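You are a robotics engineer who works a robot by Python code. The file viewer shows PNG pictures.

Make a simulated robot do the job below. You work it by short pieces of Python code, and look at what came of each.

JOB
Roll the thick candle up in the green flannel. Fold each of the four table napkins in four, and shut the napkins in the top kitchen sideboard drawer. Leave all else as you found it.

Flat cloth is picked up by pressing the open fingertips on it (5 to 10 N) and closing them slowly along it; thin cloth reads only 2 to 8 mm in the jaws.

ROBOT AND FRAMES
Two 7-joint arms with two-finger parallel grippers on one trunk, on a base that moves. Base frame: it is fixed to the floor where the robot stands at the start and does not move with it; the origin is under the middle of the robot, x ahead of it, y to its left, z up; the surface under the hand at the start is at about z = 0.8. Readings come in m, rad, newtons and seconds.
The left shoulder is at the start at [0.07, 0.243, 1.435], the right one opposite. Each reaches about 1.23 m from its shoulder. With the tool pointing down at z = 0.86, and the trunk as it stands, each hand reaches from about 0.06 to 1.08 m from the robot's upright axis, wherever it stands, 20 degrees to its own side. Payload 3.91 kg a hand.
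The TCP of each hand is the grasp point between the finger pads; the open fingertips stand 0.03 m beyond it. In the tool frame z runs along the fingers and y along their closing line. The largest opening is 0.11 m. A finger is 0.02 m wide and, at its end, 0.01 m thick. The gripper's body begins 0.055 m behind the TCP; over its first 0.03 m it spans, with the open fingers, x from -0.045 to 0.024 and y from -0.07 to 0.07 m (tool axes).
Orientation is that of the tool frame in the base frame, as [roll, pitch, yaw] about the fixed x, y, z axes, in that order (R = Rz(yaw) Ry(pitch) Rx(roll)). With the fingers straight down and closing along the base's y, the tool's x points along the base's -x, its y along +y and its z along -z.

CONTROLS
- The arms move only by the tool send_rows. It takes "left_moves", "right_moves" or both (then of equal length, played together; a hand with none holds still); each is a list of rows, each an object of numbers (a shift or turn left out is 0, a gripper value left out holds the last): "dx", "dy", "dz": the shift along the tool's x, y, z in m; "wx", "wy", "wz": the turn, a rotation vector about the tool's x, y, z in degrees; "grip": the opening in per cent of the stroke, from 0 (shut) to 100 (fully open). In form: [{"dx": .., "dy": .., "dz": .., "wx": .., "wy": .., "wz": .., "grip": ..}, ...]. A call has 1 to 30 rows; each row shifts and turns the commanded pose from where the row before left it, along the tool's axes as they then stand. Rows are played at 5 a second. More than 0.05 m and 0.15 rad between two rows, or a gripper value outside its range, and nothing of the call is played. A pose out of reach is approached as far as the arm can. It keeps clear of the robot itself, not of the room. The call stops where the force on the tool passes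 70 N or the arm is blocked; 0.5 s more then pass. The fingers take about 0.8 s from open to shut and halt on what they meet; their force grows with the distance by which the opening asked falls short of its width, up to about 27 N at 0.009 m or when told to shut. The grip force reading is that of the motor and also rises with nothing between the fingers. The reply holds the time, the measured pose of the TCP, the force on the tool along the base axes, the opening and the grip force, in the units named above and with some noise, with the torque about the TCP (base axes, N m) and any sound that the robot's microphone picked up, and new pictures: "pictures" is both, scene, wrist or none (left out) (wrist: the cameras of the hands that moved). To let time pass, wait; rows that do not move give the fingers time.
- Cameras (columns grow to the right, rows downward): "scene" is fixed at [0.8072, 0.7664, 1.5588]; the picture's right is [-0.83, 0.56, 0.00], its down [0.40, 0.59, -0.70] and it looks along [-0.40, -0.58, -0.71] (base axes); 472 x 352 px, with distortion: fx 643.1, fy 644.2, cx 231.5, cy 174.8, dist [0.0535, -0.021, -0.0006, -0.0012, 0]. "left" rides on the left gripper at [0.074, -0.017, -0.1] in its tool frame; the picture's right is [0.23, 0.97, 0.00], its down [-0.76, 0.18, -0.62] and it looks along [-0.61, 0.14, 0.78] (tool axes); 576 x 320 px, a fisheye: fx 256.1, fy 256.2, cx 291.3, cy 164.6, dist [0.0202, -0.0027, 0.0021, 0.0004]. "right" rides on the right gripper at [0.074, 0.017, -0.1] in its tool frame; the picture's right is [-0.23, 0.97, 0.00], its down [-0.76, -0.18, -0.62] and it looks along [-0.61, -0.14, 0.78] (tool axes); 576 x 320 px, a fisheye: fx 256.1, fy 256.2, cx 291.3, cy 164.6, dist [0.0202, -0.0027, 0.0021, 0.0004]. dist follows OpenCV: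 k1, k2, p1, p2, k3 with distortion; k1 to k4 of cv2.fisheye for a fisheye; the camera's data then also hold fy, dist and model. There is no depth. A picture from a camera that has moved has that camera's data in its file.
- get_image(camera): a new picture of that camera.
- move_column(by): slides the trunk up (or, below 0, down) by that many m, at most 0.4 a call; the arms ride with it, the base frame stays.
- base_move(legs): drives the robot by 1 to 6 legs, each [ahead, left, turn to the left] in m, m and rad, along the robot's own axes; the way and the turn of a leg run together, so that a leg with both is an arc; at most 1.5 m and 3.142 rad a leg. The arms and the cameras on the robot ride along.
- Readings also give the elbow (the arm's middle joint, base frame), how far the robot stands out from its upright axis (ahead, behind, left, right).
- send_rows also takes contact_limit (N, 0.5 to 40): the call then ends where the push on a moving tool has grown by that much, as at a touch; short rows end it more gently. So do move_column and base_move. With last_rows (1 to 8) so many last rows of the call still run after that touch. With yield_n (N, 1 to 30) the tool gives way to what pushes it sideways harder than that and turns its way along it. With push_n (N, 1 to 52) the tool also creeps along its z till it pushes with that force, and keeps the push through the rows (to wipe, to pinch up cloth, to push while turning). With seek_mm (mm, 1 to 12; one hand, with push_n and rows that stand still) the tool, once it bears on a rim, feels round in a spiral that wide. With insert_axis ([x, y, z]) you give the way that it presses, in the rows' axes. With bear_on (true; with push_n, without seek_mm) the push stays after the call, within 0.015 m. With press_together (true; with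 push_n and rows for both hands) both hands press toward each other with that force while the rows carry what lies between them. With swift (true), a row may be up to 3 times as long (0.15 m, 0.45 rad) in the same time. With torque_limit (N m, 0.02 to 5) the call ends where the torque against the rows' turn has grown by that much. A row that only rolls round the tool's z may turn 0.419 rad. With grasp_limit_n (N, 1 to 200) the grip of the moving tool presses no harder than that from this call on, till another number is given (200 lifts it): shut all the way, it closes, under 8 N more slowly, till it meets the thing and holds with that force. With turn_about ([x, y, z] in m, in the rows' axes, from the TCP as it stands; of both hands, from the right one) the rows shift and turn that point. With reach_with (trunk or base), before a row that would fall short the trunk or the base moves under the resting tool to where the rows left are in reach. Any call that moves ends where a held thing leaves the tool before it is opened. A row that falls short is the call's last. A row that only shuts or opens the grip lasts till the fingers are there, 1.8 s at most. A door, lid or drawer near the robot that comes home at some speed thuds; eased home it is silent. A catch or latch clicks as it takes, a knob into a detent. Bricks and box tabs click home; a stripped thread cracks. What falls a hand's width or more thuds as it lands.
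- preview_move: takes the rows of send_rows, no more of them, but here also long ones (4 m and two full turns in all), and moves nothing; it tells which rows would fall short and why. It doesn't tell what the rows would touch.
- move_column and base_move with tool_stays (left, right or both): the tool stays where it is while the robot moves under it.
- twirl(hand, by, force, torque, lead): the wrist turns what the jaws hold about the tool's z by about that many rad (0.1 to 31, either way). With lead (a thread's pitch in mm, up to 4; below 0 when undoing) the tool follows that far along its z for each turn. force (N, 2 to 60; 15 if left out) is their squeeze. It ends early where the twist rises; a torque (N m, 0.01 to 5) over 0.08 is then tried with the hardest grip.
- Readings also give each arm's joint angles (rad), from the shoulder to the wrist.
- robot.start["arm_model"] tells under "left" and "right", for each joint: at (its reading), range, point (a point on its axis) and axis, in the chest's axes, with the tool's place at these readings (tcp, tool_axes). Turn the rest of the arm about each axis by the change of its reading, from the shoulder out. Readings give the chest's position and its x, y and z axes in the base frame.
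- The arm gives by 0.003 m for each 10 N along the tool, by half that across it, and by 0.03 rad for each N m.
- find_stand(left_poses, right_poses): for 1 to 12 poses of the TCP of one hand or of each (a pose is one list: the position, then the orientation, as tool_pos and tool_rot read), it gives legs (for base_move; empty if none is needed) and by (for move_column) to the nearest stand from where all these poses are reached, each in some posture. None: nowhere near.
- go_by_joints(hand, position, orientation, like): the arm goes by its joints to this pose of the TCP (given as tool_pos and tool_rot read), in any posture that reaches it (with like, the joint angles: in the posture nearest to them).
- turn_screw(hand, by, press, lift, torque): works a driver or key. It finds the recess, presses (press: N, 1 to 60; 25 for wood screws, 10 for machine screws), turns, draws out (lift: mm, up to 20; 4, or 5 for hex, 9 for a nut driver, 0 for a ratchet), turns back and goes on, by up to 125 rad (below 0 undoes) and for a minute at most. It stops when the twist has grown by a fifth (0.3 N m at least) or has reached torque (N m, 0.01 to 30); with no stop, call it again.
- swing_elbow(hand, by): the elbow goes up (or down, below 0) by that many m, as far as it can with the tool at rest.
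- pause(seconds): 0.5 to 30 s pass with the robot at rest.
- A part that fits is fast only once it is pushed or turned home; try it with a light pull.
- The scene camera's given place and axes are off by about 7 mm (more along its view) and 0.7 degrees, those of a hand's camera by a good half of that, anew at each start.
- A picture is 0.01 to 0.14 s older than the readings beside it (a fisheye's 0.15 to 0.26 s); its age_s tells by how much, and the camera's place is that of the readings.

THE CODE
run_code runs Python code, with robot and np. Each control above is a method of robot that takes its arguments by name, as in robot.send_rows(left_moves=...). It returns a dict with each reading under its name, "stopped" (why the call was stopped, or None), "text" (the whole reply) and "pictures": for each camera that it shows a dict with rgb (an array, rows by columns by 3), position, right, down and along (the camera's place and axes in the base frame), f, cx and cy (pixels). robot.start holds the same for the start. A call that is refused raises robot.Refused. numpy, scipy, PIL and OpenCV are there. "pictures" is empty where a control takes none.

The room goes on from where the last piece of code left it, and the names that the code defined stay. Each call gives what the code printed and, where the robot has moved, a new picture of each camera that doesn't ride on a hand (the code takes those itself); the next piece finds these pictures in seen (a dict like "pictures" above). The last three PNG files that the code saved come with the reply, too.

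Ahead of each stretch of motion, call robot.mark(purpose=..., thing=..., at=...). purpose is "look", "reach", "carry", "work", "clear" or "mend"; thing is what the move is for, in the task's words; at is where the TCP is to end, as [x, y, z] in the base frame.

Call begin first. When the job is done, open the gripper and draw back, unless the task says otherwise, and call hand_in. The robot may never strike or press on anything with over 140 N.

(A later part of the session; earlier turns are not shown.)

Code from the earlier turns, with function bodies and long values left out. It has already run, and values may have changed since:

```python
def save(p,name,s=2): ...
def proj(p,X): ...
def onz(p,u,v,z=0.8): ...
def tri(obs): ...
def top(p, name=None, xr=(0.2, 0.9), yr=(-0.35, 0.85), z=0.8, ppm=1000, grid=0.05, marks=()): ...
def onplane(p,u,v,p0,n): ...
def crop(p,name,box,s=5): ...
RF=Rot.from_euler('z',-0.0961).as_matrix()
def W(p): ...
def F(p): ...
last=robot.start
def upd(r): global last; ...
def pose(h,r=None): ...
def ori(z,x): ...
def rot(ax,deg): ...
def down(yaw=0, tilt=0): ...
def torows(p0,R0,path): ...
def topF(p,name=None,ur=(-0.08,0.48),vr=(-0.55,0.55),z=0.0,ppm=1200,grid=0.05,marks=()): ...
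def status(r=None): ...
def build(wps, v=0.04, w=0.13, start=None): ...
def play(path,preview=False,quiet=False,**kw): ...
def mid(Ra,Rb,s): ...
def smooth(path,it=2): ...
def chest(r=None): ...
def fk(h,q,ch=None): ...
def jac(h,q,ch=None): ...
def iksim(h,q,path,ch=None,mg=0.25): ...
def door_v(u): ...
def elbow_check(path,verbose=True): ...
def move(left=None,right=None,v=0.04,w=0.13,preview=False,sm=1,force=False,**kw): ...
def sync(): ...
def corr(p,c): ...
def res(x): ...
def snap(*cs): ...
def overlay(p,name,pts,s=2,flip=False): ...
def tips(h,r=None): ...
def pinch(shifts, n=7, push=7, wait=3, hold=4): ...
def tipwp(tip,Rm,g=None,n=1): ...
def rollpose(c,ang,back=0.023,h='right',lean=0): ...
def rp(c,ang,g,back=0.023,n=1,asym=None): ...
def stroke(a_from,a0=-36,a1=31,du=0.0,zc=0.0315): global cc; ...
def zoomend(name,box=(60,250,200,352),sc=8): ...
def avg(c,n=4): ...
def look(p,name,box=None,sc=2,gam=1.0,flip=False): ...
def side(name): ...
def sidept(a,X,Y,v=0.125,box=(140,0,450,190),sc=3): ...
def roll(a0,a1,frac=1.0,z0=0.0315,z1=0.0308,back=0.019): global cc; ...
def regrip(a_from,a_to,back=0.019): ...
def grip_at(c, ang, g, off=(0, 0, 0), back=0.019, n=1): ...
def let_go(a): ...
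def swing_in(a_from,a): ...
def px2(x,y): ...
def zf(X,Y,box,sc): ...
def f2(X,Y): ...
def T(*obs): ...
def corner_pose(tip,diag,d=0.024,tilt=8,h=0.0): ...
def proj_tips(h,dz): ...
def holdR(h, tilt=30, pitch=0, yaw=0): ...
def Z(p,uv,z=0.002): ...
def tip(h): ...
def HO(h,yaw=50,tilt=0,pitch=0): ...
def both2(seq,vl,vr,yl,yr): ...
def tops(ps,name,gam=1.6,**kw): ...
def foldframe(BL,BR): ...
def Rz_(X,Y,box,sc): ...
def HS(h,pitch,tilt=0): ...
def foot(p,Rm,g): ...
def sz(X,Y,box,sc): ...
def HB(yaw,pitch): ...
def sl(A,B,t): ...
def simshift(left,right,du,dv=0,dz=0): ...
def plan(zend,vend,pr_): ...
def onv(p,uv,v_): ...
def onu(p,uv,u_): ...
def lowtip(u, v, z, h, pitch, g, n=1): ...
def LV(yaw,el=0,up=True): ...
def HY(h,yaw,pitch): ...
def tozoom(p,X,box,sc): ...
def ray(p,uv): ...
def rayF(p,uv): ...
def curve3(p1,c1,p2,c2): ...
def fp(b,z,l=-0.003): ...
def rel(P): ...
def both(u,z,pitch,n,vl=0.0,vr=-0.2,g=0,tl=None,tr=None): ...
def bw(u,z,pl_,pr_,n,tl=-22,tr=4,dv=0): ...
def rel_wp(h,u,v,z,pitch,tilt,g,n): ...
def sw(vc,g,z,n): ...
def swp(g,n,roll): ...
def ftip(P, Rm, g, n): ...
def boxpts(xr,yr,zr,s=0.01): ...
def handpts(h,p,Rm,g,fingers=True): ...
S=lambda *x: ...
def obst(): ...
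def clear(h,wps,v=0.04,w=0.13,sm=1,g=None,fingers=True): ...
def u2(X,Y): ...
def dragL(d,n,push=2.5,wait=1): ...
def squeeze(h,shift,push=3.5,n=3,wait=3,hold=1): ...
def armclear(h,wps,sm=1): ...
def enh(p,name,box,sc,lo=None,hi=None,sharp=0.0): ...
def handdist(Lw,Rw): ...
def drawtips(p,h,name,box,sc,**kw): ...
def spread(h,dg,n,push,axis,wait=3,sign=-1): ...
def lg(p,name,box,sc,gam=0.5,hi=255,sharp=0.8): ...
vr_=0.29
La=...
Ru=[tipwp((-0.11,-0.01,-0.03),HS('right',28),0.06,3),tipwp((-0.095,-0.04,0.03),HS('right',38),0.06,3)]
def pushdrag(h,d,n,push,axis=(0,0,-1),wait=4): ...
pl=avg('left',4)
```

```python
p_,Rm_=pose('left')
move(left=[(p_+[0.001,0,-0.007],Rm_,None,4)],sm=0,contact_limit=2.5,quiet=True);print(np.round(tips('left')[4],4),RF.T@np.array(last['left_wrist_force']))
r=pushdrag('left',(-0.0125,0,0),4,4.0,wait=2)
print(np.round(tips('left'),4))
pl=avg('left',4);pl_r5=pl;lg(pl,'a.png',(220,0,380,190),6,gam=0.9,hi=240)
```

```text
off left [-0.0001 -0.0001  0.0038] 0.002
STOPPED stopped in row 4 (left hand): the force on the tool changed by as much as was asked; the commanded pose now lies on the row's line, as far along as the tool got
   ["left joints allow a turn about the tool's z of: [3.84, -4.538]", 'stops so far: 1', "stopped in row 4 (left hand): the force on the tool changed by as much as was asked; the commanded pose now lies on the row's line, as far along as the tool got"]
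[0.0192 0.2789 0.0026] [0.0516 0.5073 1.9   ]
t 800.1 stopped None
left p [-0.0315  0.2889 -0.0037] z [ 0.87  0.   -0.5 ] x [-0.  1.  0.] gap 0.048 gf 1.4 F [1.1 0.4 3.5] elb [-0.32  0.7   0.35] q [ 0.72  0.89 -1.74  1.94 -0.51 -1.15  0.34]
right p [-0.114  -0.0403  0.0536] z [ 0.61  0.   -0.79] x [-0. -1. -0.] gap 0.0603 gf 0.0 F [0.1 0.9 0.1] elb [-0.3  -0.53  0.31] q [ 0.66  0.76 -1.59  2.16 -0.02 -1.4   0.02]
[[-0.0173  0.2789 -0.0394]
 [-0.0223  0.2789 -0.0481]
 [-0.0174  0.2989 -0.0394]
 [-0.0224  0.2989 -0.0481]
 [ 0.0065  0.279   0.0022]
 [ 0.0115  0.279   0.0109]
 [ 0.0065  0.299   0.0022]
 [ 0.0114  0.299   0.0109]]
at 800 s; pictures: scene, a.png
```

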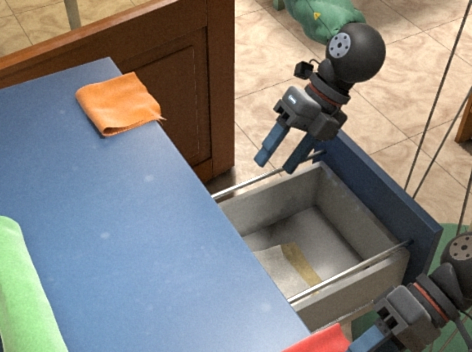

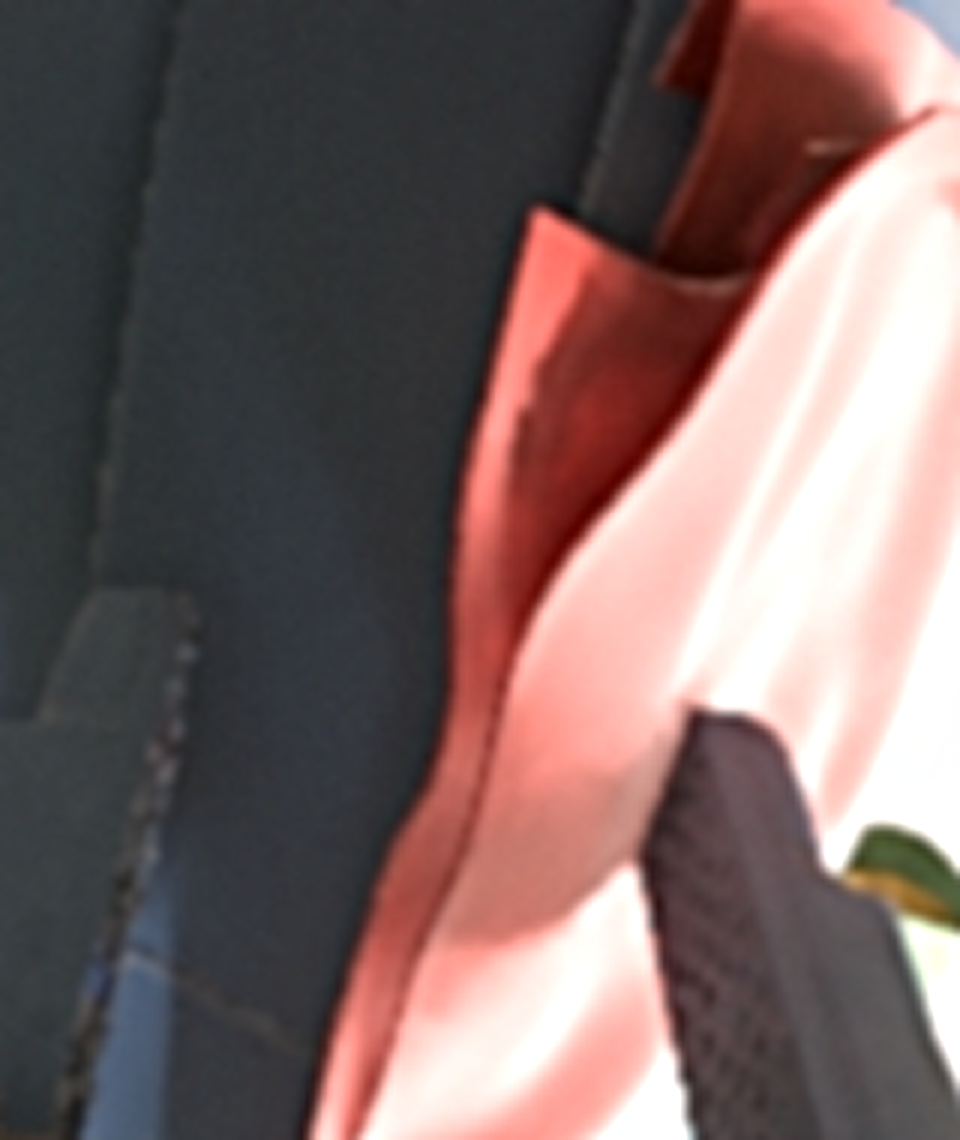

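```python
G2=[lowtip(-0.012,vr_,-0.035,'left',68,0.047,2),lowtip(-0.002,vr_,-0.022,'left',82,0.036,3),lowtip(-0.001,vr_,-0.009,'left',84,0.022,3),lowtip(0.0,vr_,-0.001,'left',83,0.011,2),lowtip(0.0005,vr_,0.002,'left',82,0.0,3)]
move(left=G2,contact_limit=10)
pl=avg('left',4);pl_r6=pl;lg(pl,'a.png',(220,0,380,190),6,gam=0.9,hi=240)
```

```text
["left joints allow a turn about the tool's z of: [3.84, -2.618]", 'stops so far: 1']
t 803.2 stopped None
left p [-0.0291  0.2898  0.0061] z [ 0.99  0.   -0.14] x [-0.  1. -0.] gap 0.0033 gf 24.7 F [1.1 1.  3.3] elb [-0.34  0.68  0.32] q [ 0.64  0.85 -1.73  1.84 -0.96 -1.3   0.53]
right p [-0.114  -0.0403  0.0537] z [ 0.62  0.   -0.79] x [-0. -1. -0.] gap 0.0603 gf 0.0 F [0.  1.  0.3] elb [-0.3  -0.53  0.31] q [ 0.66  0.76 -1.59  2.16 -0.02 -1.4   0.02]
at 803 s; pictures: scene, a.png
```

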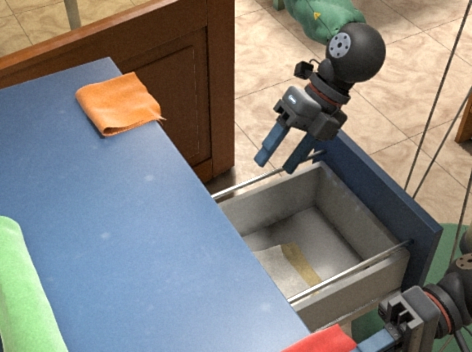

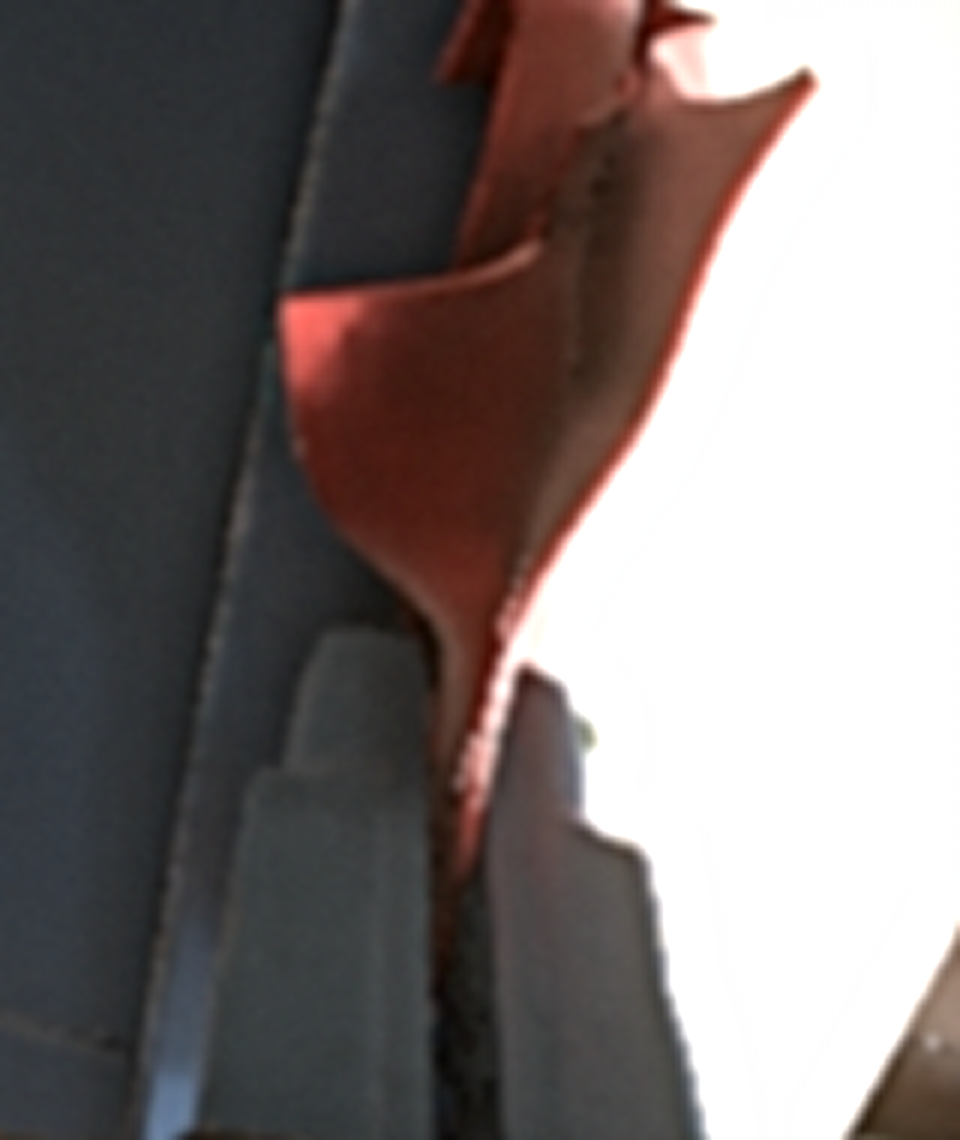

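```python
robot.mark(purpose='reach',thing='orange napkin',at=list(W((-0.09,-0.345,0.01))))
upd(robot.swing_elbow(hand='right',by=-0.17));sync();status()
vo=-0.345
Ro=[tipwp((-0.085,-0.14,0.04),HS('right',50),0.06,4),tipwp((-0.07,-0.27,0.035),HS('right',68),0.06,4),rel_wp('right',-0.06,vo,-0.015,82,0,0.06,4),None]
vdl=-0.002
Cr=[tipwp((0.006,vr_,0.04),HS('left',72),None,4),tipwp((-0.015,0.27,0.095),HS('left',56),None,4),tipwp((-0.062,0.15,0.09),HS('left',42),None,4),tipwp((-0.07,vdl,0.03),HS('left',34),None,5)]
armclear('right',Ro[:3]);clear('right',Ro[:3]);handdist(Cr,Ro)
move(left=Cr,right=Ro,preview=True)
```

```text
t 805.8 stopped None
left p [-0.0295  0.2907  0.006 ] z [ 0.99  0.   -0.14] x [-0.  1. -0.] gap 0.0033 gf 24.6 F [1.5 0.1 3.6] elb [-0.34  0.68  0.32] q [ 0.64  0.84 -1.73  1.84 -0.96 -1.3   0.53]
right p [-0.1139 -0.0399  0.0542] z [ 0.61  0.   -0.79] x [-0. -1. -0.] gap 0.0603 gf 0.1 F [-0.3  1.4 -0.5] elb [-0.58 -0.4   0.14] q [-0.09  0.46 -0.7   2.16 -0.19 -1.32 -0.72]
right forearm [0.157, 0.158, 0.157, 0.154, 0.15, 0.15, 0.153, 0.157, 0.159, 0.159, 0.158, 0.154] worst [-0.284 -0.162 -0.022]
right clear [0.089, 0.087, 0.086, 0.086, 0.088, 0.079, 0.075, 0.083, 0.08, 0.075, 0.069, 0.064] worst at [ 0.004 -0.355 -0.013]
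hands [0.24 0.26 0.29 0.31 0.34 0.37 0.4  0.42 0.42 0.41 0.4  0.39 0.36 0.33 0.3  0.27 0.24]
   left elbow clearance 0.13 at [-0.32  0.72  0.39] end [-0.21  0.49  0.28] minz 0.28 q_end [ 0.79  0.43 -1.64  1.96  0.16 -1.52  0.06] least margin j4 0.32
   right elbow clearance 0.32 at [-0.67 -0.52  0.22] end [-0.76 -0.33  0.15] minz 0.15 q_end [-0.46  0.26  0.1   1.87 -1.25  0.02 -0.05] least margin j4 0.35
17 rows: every row is in reach
at 806 s; pictures: scene
```

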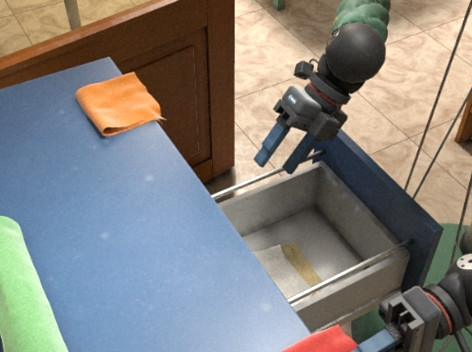

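```python
Ro=[tipwp((-0.085,-0.14,0.04),HS('right',48,-3),0.06,4),tipwp((-0.072,-0.26,0.04),HS('right',62,-8),0.06,4),rel_wp('right',-0.065,-0.325,-0.002,74,-12,0.06,4),None]
elbow_check(smooth(build({'right':Ro}),1));clear('right',Ro[:3])
robot.mark(purpose='carry',thing='red napkin into the top drawer',at=list(W((-0.115,vdl,-0.165))))
move(left=Cr,right=Ro)
pl=avg('left',4);ps=avg('scene',3);pr=avg('right',4);pl_r7=pl;ps_r7=ps;pr_o1=pr
look(pl,'a.png',sc=2,gam=0.9);look(ps,'b.png',box=(190,100,450,340),sc=4,gam=1.0);look(pr,'c.png',box=(200,0,400,190),sc=6,gam=0.9)
```

```text
right elbow clearance 0.33 at [-0.67 -0.51  0.22] end [-0.71 -0.48  0.2 ] minz 0.15 q_end [-0.4   0.6  -0.28  1.98 -0.93 -0.67 -0.13] least margin j4 0.34
right clear [0.089, 0.088, 0.087, 0.087, 0.091, 0.09, 0.084, 0.082, 0.083, 0.078, 0.072, 0.067] worst at [ 0.004 -0.313  0.   ]
   ["left joints allow a turn about the tool's z of: [4.014, -3.665]", "right joints allow a turn about the tool's z of: [3.142, -3.316]", 'stops so far: 1']
t 810.4 stopped None
left p [-0.0859 -0.0024  0.054 ] z [ 0.56  0.   -0.83] x [-0.  1.  0.] gap 0.0033 gf 24.6 F [ 0.2 -0.1  0.5] elb [-0.21  0.5   0.27] q [ 0.78  0.43 -1.64  1.98  0.15 -1.53  0.06]
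right p [-0.0849 -0.3195  0.0339] z [ 0.94 -0.21 -0.27] x [-0.2  -0.98  0.06] gap 0.0603 gf 0.1 F [ 0.1  1.6 -0.7] elb [-0.71 -0.48  0.21] q [-0.41  0.6  -0.27  1.99 -0.95 -0.66 -0.12]
at 811 s; pictures: scene, a.png, b.png, c.png
```

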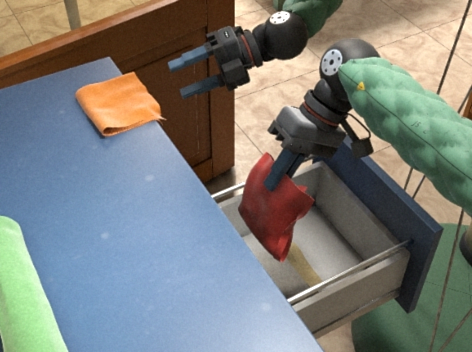

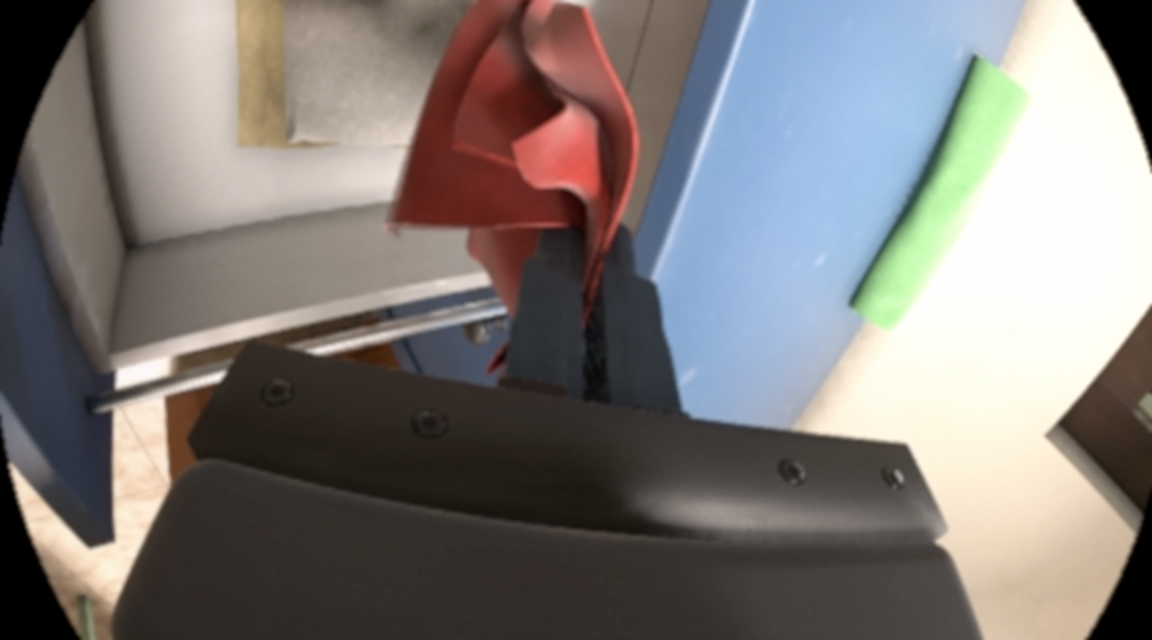

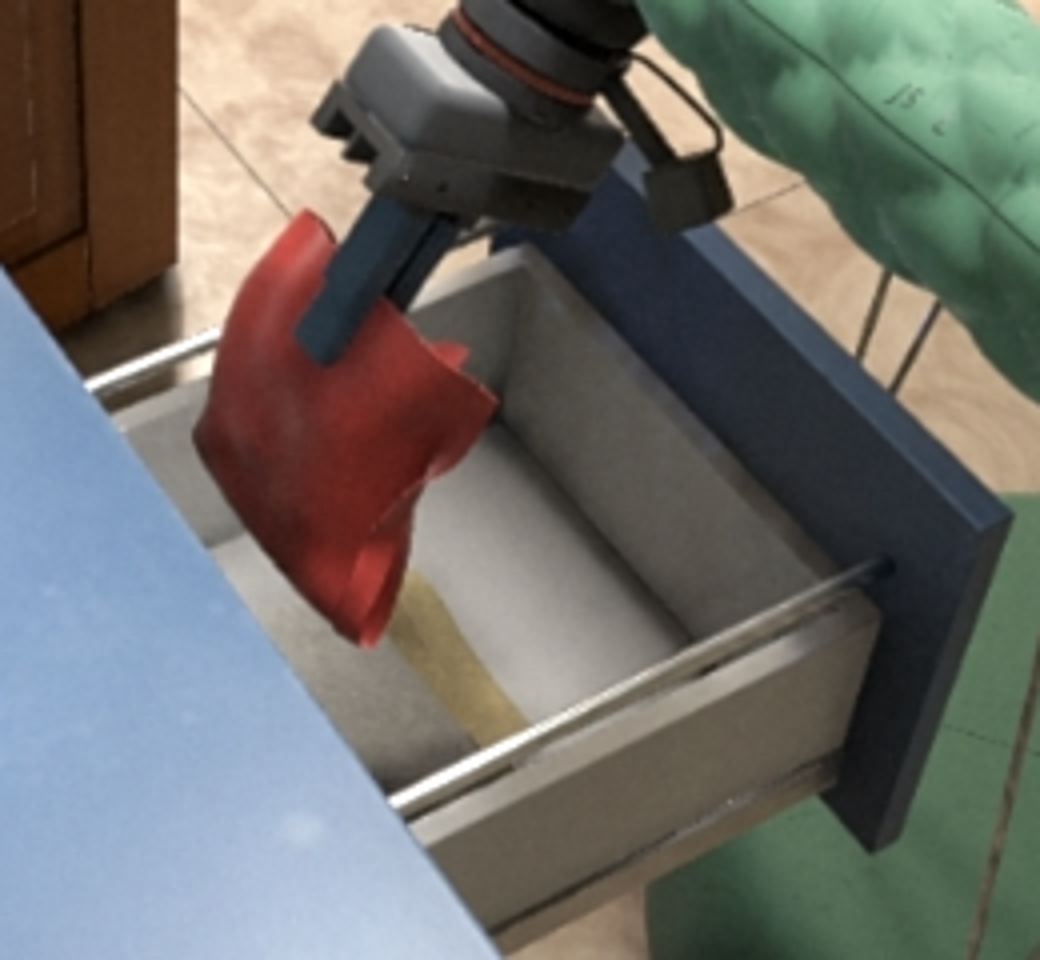

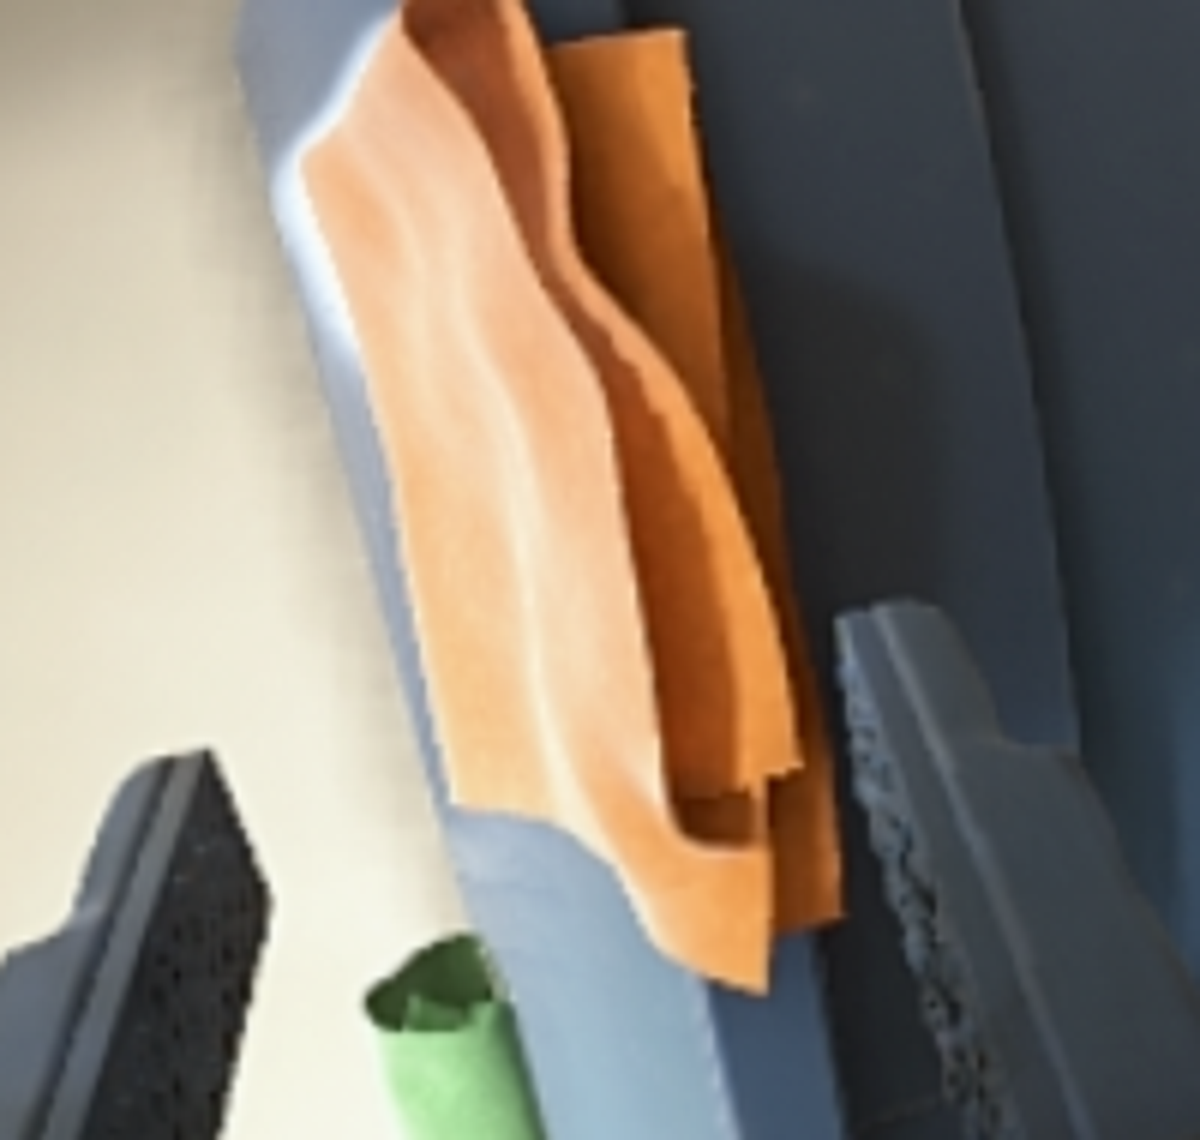

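```python
o_,d_=rayF(pl,u2(390,225));g_=tip('left')+[0,0.01,0.01]
for s_ in (0.07,0.08,0.09,0.1,0.11,0.12,0.13,0.14): q=o_+s_*d_;print(s_,q.round(3),round(float(np.linalg.norm(q-g_)),3))
Dr=[tipwp((-0.05,vdl,-0.05),HS('left',38),None,3),tipwp((-0.028,vdl,-0.10),HS('left',43),None,2),tipwp((-0.04,vdl,-0.135),HS('left',42),None,2),tipwp((-0.072,vdl,-0.146),HS('left',39),None,2)]
clear('left',Dr,fingers=False);armclear('left',Dr)
move(left=Dr)
pl=avg('left',4);ps=avg('scene',3);pl_r8=pl;ps_r8=ps
look(pl,'a.png',sc=2,gam=0.9);look(ps,'b.png',box=(190,100,450,340),sc=4,gam=0.9)
```

```text
0.07 [-0.142  0.033  0.073] 0.084
0.08 [-0.139  0.028  0.064] 0.077
0.09 [-0.137  0.024  0.056] 0.072
0.1 [-0.134  0.019  0.048] 0.067
0.11 [-0.132  0.014  0.039] 0.063
0.12 [-0.129  0.009  0.031] 0.061
0.13 [-0.127  0.004  0.022] 0.06
0.14 [-0.124 -0.001  0.014] 0.061
left clear [0.112, 0.099, 0.079, 0.057, 0.043, 0.035, 0.028, 0.027, 0.02] worst at [-0.268  0.    -0.022]
left forearm [0.177, 0.153, 0.129, 0.106, 0.085, 0.069, 0.056, 0.046, 0.038] worst [-0.268  0.051 -0.022]
   ["left joints allow a turn about the tool's z of: [3.84, -3.665]", 'stops so far: 1']
t 813.6 stopped None
left p [-0.0922 -0.0018 -0.123 ] z [ 0.63  0.   -0.78] x [-0.  1.  0.] gap 0.0033 gf 23.8 F [ 0.1 -0.1  0.3] elb [-0.25  0.46  0.22] q [ 0.65  0.36 -1.74  1.64 -0.09 -1.29  0.19]
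right p [-0.0854 -0.3194  0.0342] z [ 0.94 -0.21 -0.27] x [-0.2  -0.98  0.06] gap 0.0603 gf 0.1 F [ 0.   1.8 -0.7] elb [-0.71 -0.48  0.21] q [-0.41  0.6  -0.27  1.99 -0.95 -0.66 -0.12]
at 814 s; pictures: scene, a.png, b.png
```

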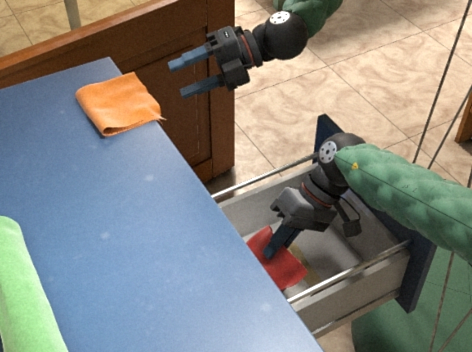

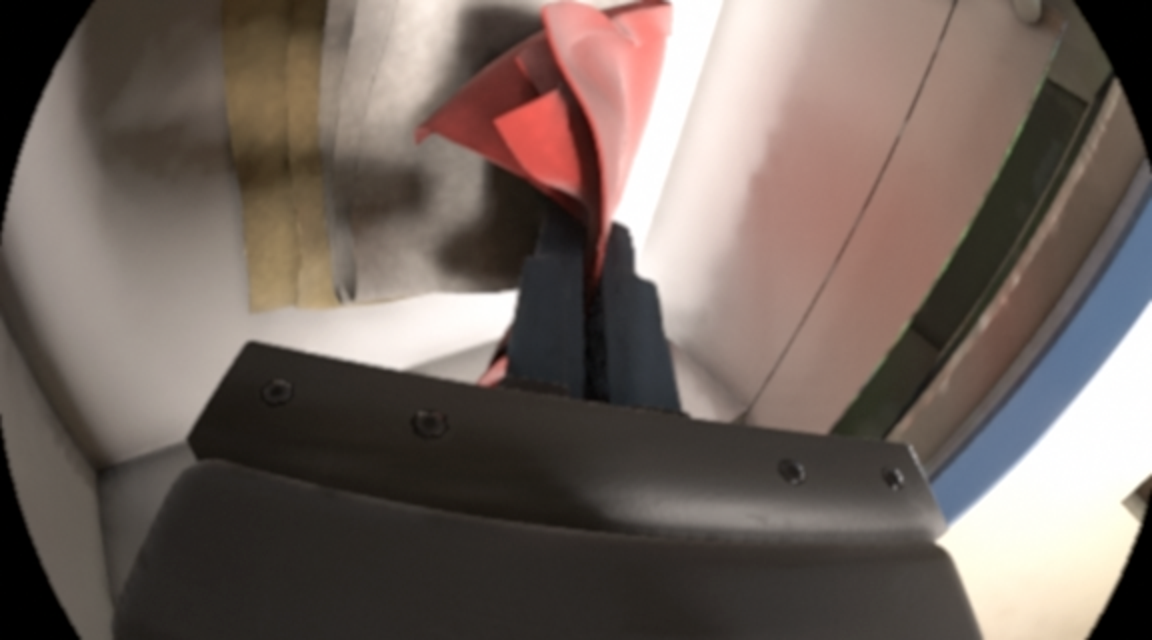

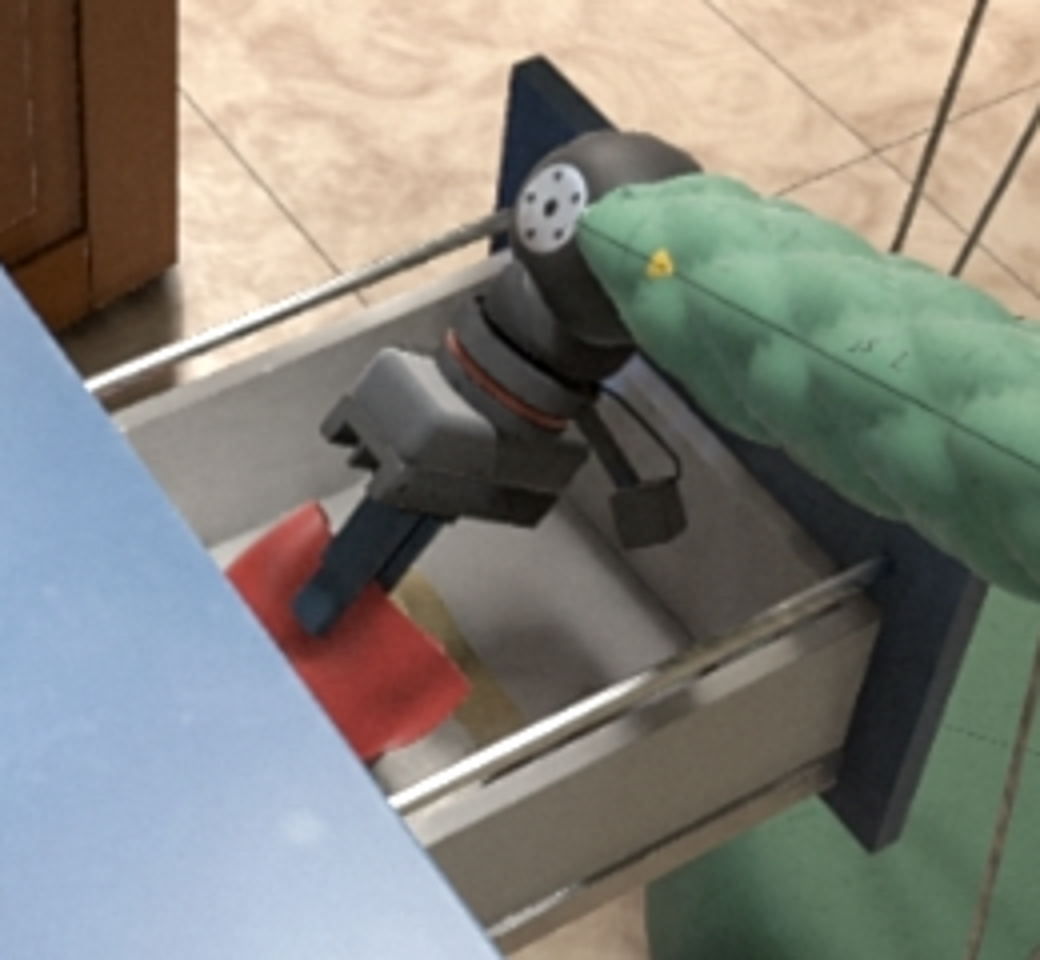

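```python
g_=tip('left')+[0,0.01,0.006]
for nm,xy in (('L4',(420,135)),('L3',(517,60)),('L2',(497,120))):
    o_,d_=rayF(pl,u2(*xy));print(nm,[( (o_+s_*d_).round(3).tolist(),round(float(np.linalg.norm(o_+s_*d_-g_)),3)) for s_ in (0.09,0.11,0.13,0.15,0.17)])
print('spine',Z(pl,u2(670,5),-0.205).round(3))
lg(pl,'a.png',(190,0,350,130),9,gam=0.9,hi=255)
lg(pl_r7,'b.png',(180,0,340,140),8,gam=0.8,hi=230)
```

```text
L4 [([-0.136, 0.038, -0.129], 0.071), ([-0.129, 0.032, -0.147], 0.06), ([-0.121, 0.025, -0.164], 0.056), ([-0.113, 0.019, -0.181], 0.058), ([-0.105, 0.012, -0.198], 0.066)]
L3 [([-0.122, 0.052, -0.126], 0.067), ([-0.111, 0.049, -0.142], 0.056), ([-0.1, 0.046, -0.158], 0.049), ([-0.089, 0.042, -0.175], 0.051), ([-0.078, 0.039, -0.191], 0.06)]
L2 [([-0.125, 0.042, -0.124], 0.063), ([-0.114, 0.036, -0.14], 0.05), ([-0.104, 0.031, -0.157], 0.041), ([-0.094, 0.025, -0.173], 0.042), ([-0.083, 0.019, -0.189], 0.051)]
spine [-0.001  0.067 -0.205]
at 814 s; pictures: a.png, b.png
```

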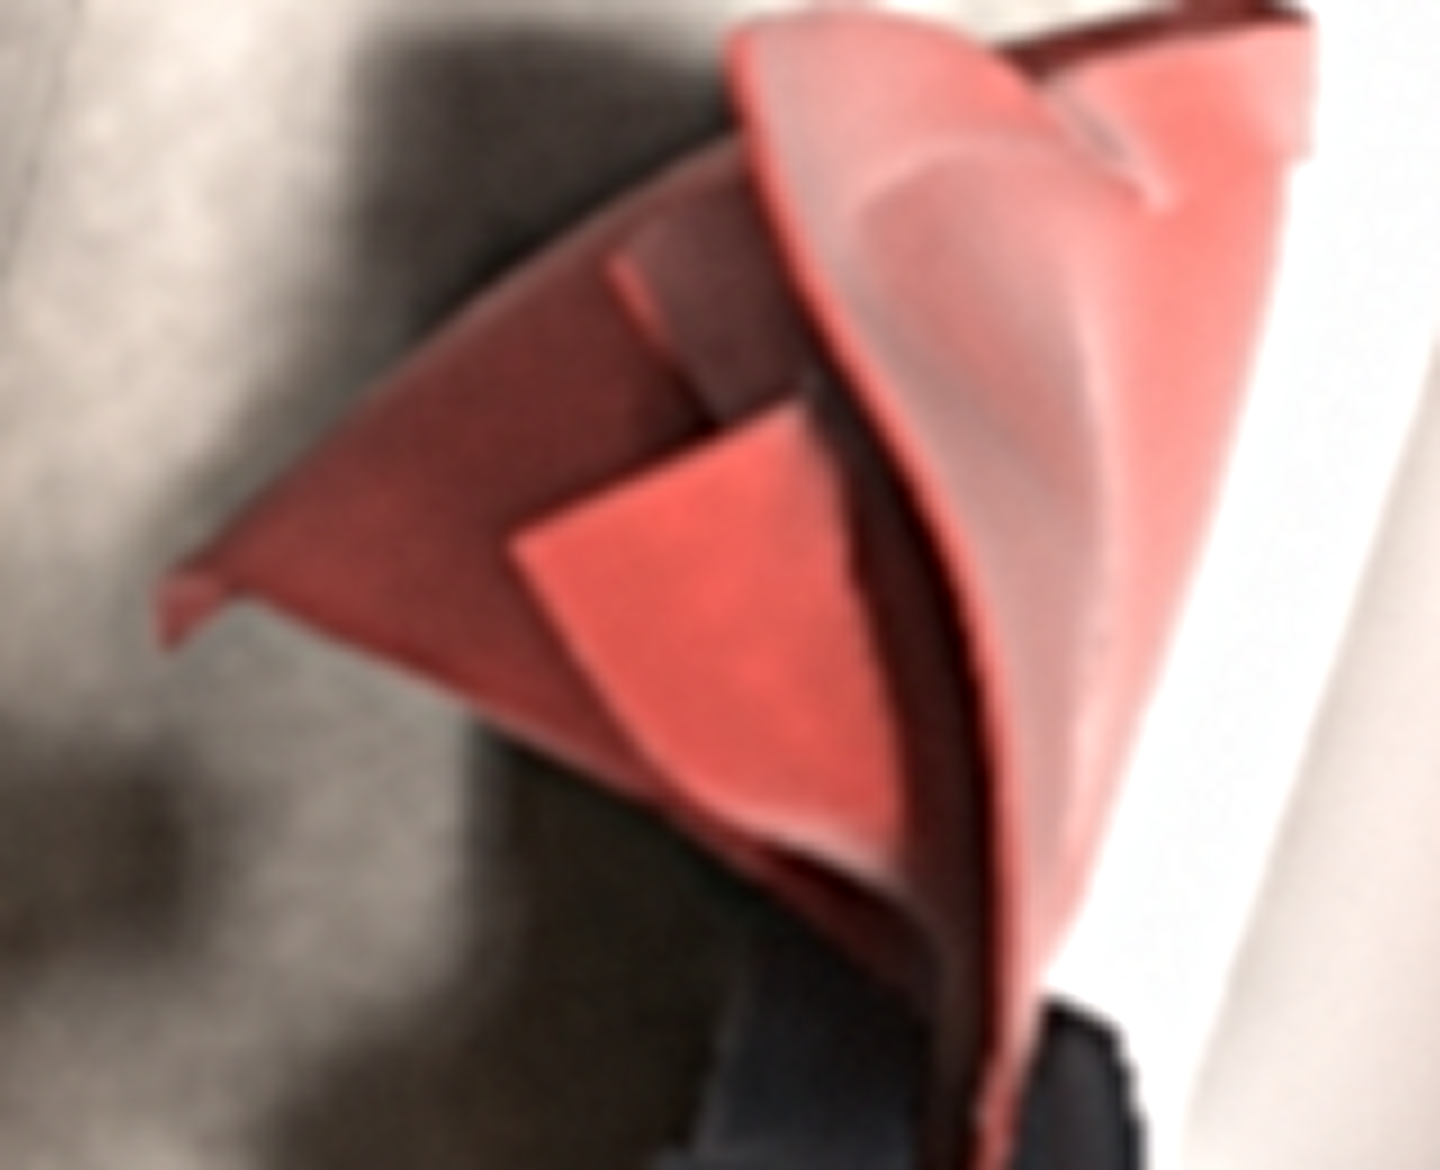

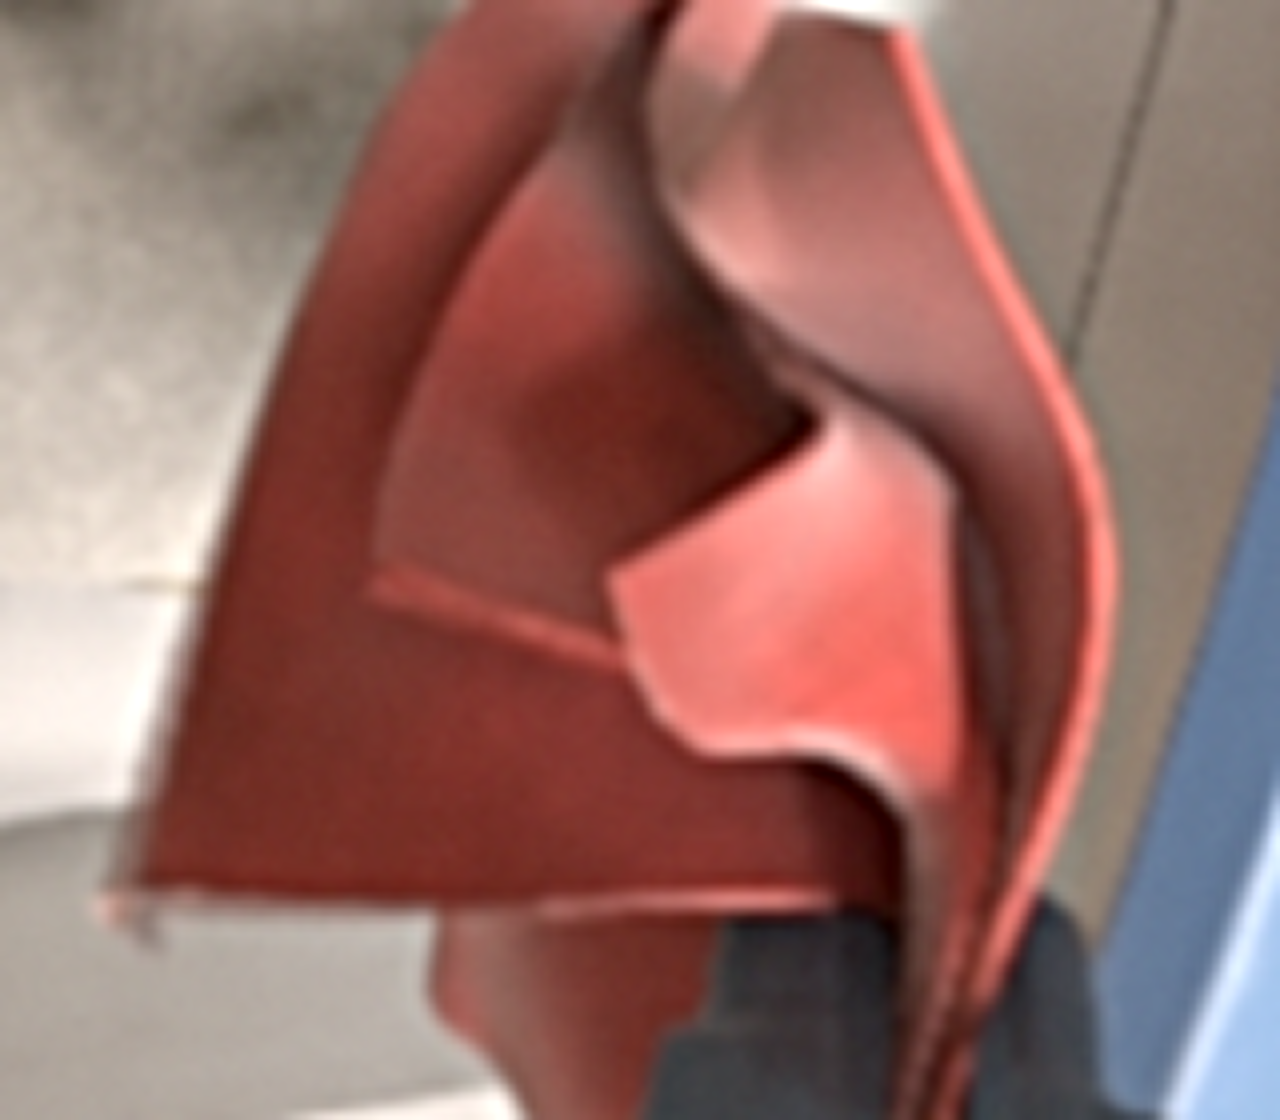

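```python
Dr2=[tipwp((-0.088,0.008,-0.152),HS('left',36),None,3),tipwp((-0.093,0.009,-0.163),HS('left',33),None,2)]
clear('left',Dr2,fingers=False);armclear('left',Dr2)
move(left=Dr2)
pl=avg('left',4);ps=avg('scene',3);pl_r9=pl;ps_r9=ps
lg(pl,'a.png',(190,0,370,140),8,gam=0.9,hi=255);look(ps,'b.png',box=(240,205,340,305),sc=10,gam=0.9)
g_=tip('left')+[0,0.01,0.006]
```

```text
left clear [0.018, 0.016, 0.016, 0.016, 0.015] worst at [-0.183  0.118 -0.078]
left forearm [0.037, 0.036, 0.035, 0.035, 0.034] worst [-0.268  0.061 -0.022]
   ["left joints allow a turn about the tool's z of: [3.84, -3.665]", 'stops so far: 1']
t 815.4 stopped None
left p [-0.1089  0.0097 -0.1384] z [ 0.55 -0.   -0.84] x [0. 1. 0.] gap 0.0033 gf 24.2 F [0.4 0.  0.3] elb [-0.26  0.47  0.22] q [ 0.65  0.38 -1.74  1.65 -0.   -1.26  0.16]
right p [-0.0851 -0.3194  0.0339] z [ 0.94 -0.21 -0.27] x [-0.2  -0.98  0.06] gap 0.0603 gf 0.1 F [ 0.   1.9 -0.8] elb [-0.71 -0.48  0.21] q [-0.41  0.6  -0.27  1.99 -0.95 -0.66 -0.12]
at 816 s; pictures: scene, a.png, b.png
```

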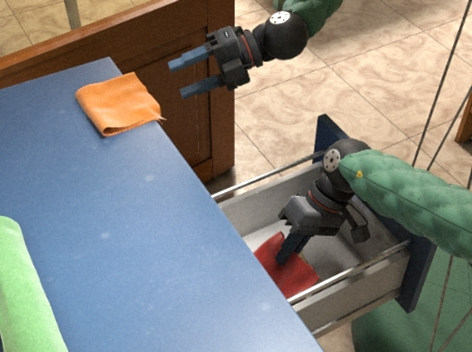

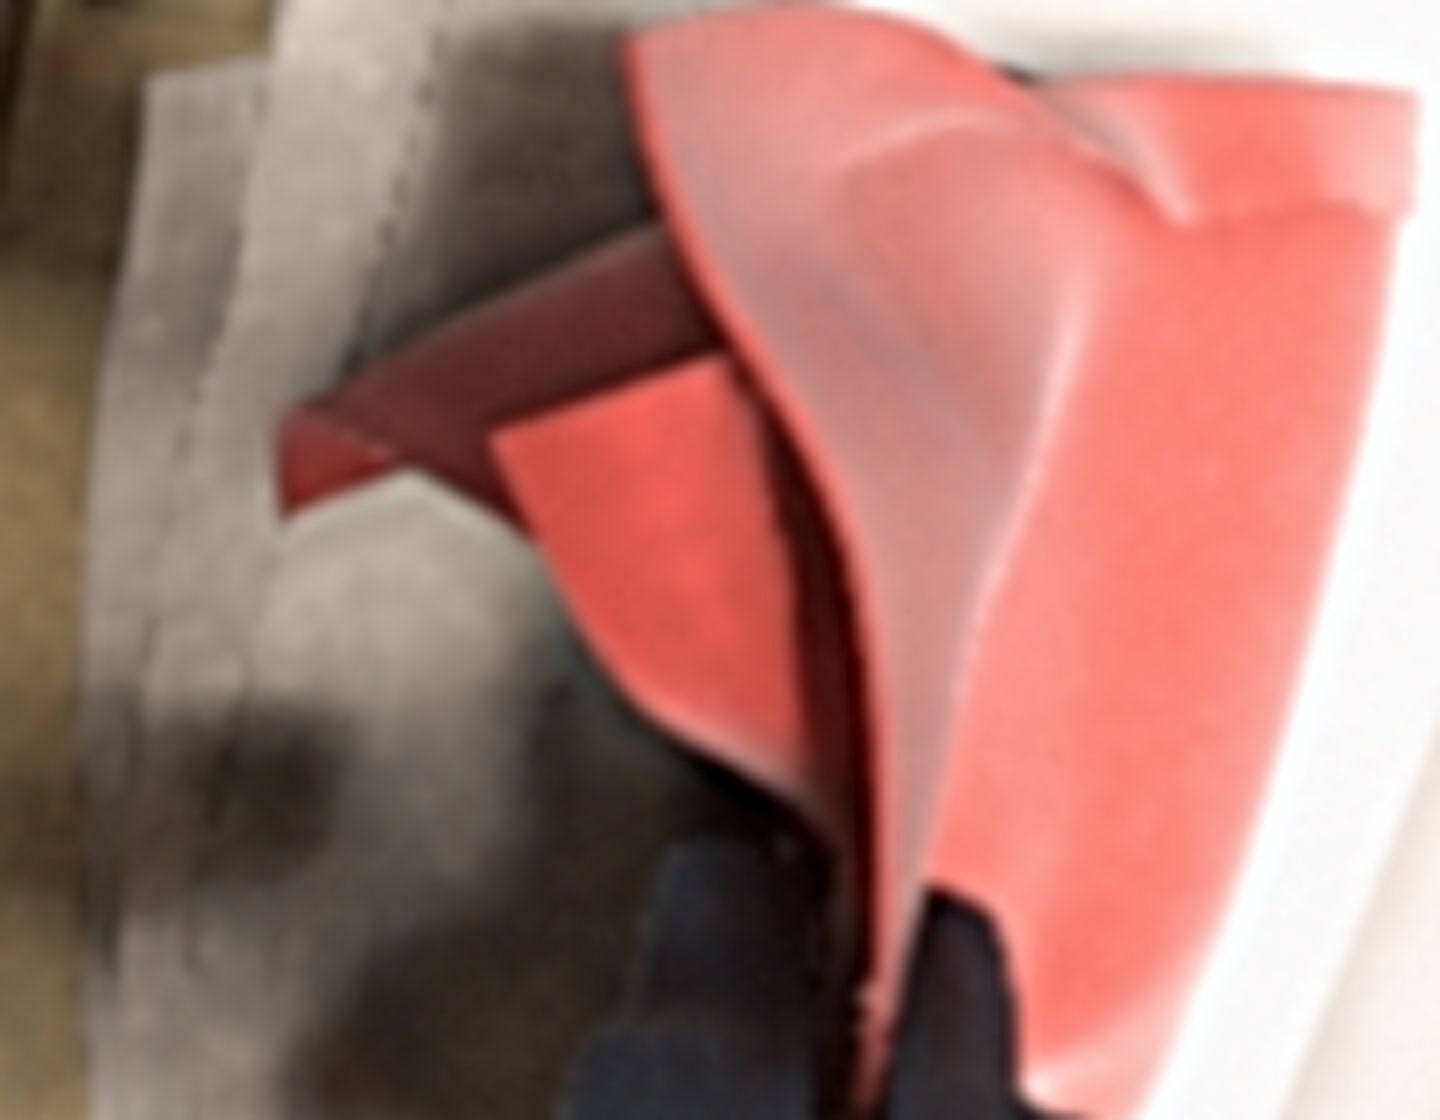

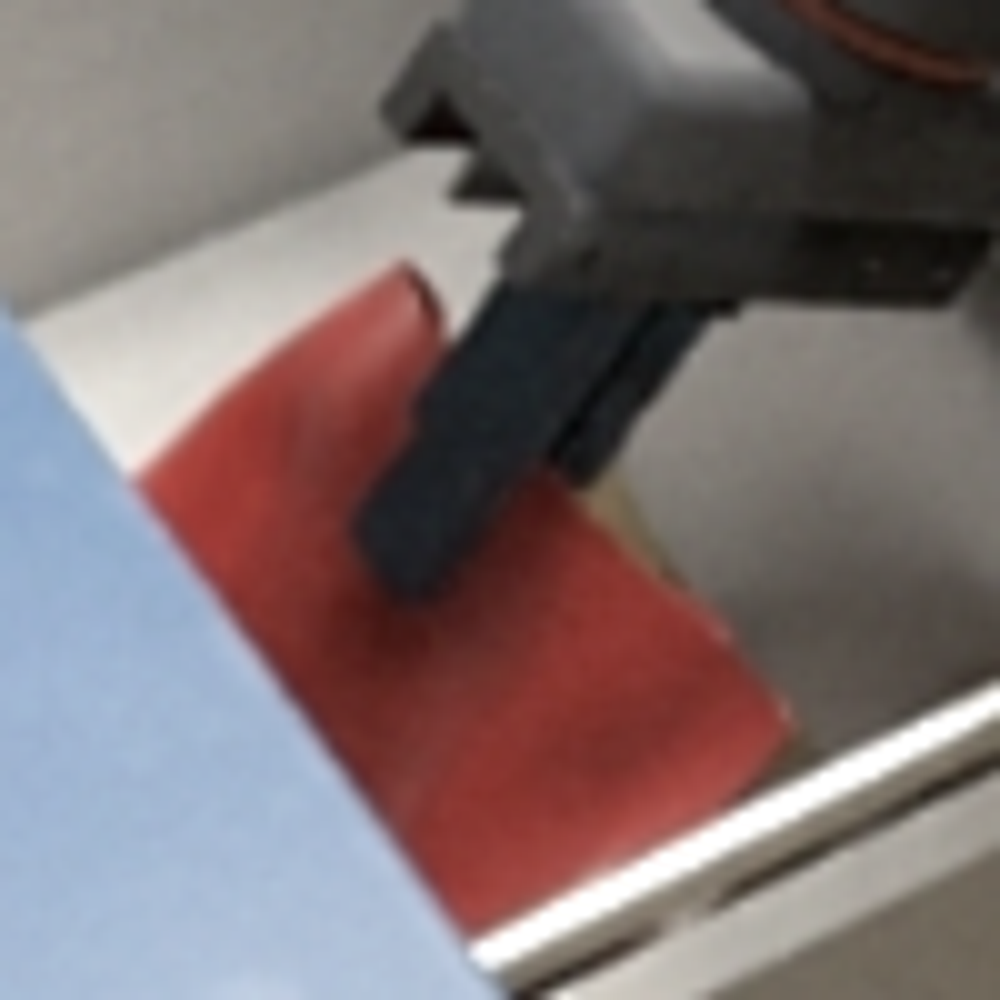

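```python
b_=(190,0,370,140)
print(tip('left'))
for nm,xy in (('L4 crease',(285,412)),('L4 tip',(285,520)),('L2',(495,435))):
    o_,d_=rayF(pl,sz(*xy,b_,8));print(nm,[( (o_+s_*d_).round(3).tolist(),round(float(np.linalg.norm(o_+s_*d_-g_)),3)) for s_ in (0.09,0.11,0.13,0.15,0.16,0.17)])
T((pl,sz(625,42,b_,8)),(ps,sz(790,730,(240,205,340,305),10)))
print('spine',Z(pl,sz(1415,95,b_,8),-0.2).round(3),'white corner',Z(pl,sz(148,80,b_,8),-0.218).round(3))
look(pl,'a.png',sc=2,gam=0.9)
```

```text
[-0.0926  0.0097 -0.1635]
L4 crease [([-0.149, 0.055, -0.14], 0.069), ([-0.142, 0.05, -0.158], 0.058), ([-0.135, 0.045, -0.176], 0.052), ([-0.127, 0.04, -0.194], 0.054), ([-0.124, 0.037, -0.203], 0.058), ([-0.12, 0.034, -0.212], 0.063)]
L4 tip [([-0.149, 0.051, -0.138], 0.067), ([-0.142, 0.045, -0.156], 0.055), ([-0.135, 0.039, -0.174], 0.049), ([-0.127, 0.032, -0.191], 0.05), ([-0.124, 0.029, -0.2], 0.054), ([-0.12, 0.026, -0.209], 0.059)]
L2 [([-0.141, 0.056, -0.136], 0.064), ([-0.132, 0.05, -0.153], 0.05), ([-0.123, 0.045, -0.17], 0.042), ([-0.114, 0.04, -0.187], 0.042), ([-0.109, 0.037, -0.196], 0.046), ([-0.105, 0.035, -0.205], 0.051)]
[-0.1261  0.0704 -0.1572] [[np.float64(0.7), np.float64(2.1)], [np.float64(0.4), np.float64(0.4)]]
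spine [-0.017  0.079 -0.2  ] white corner [-0.133  0.06  -0.218]
at 816 s; pictures: a.png
```

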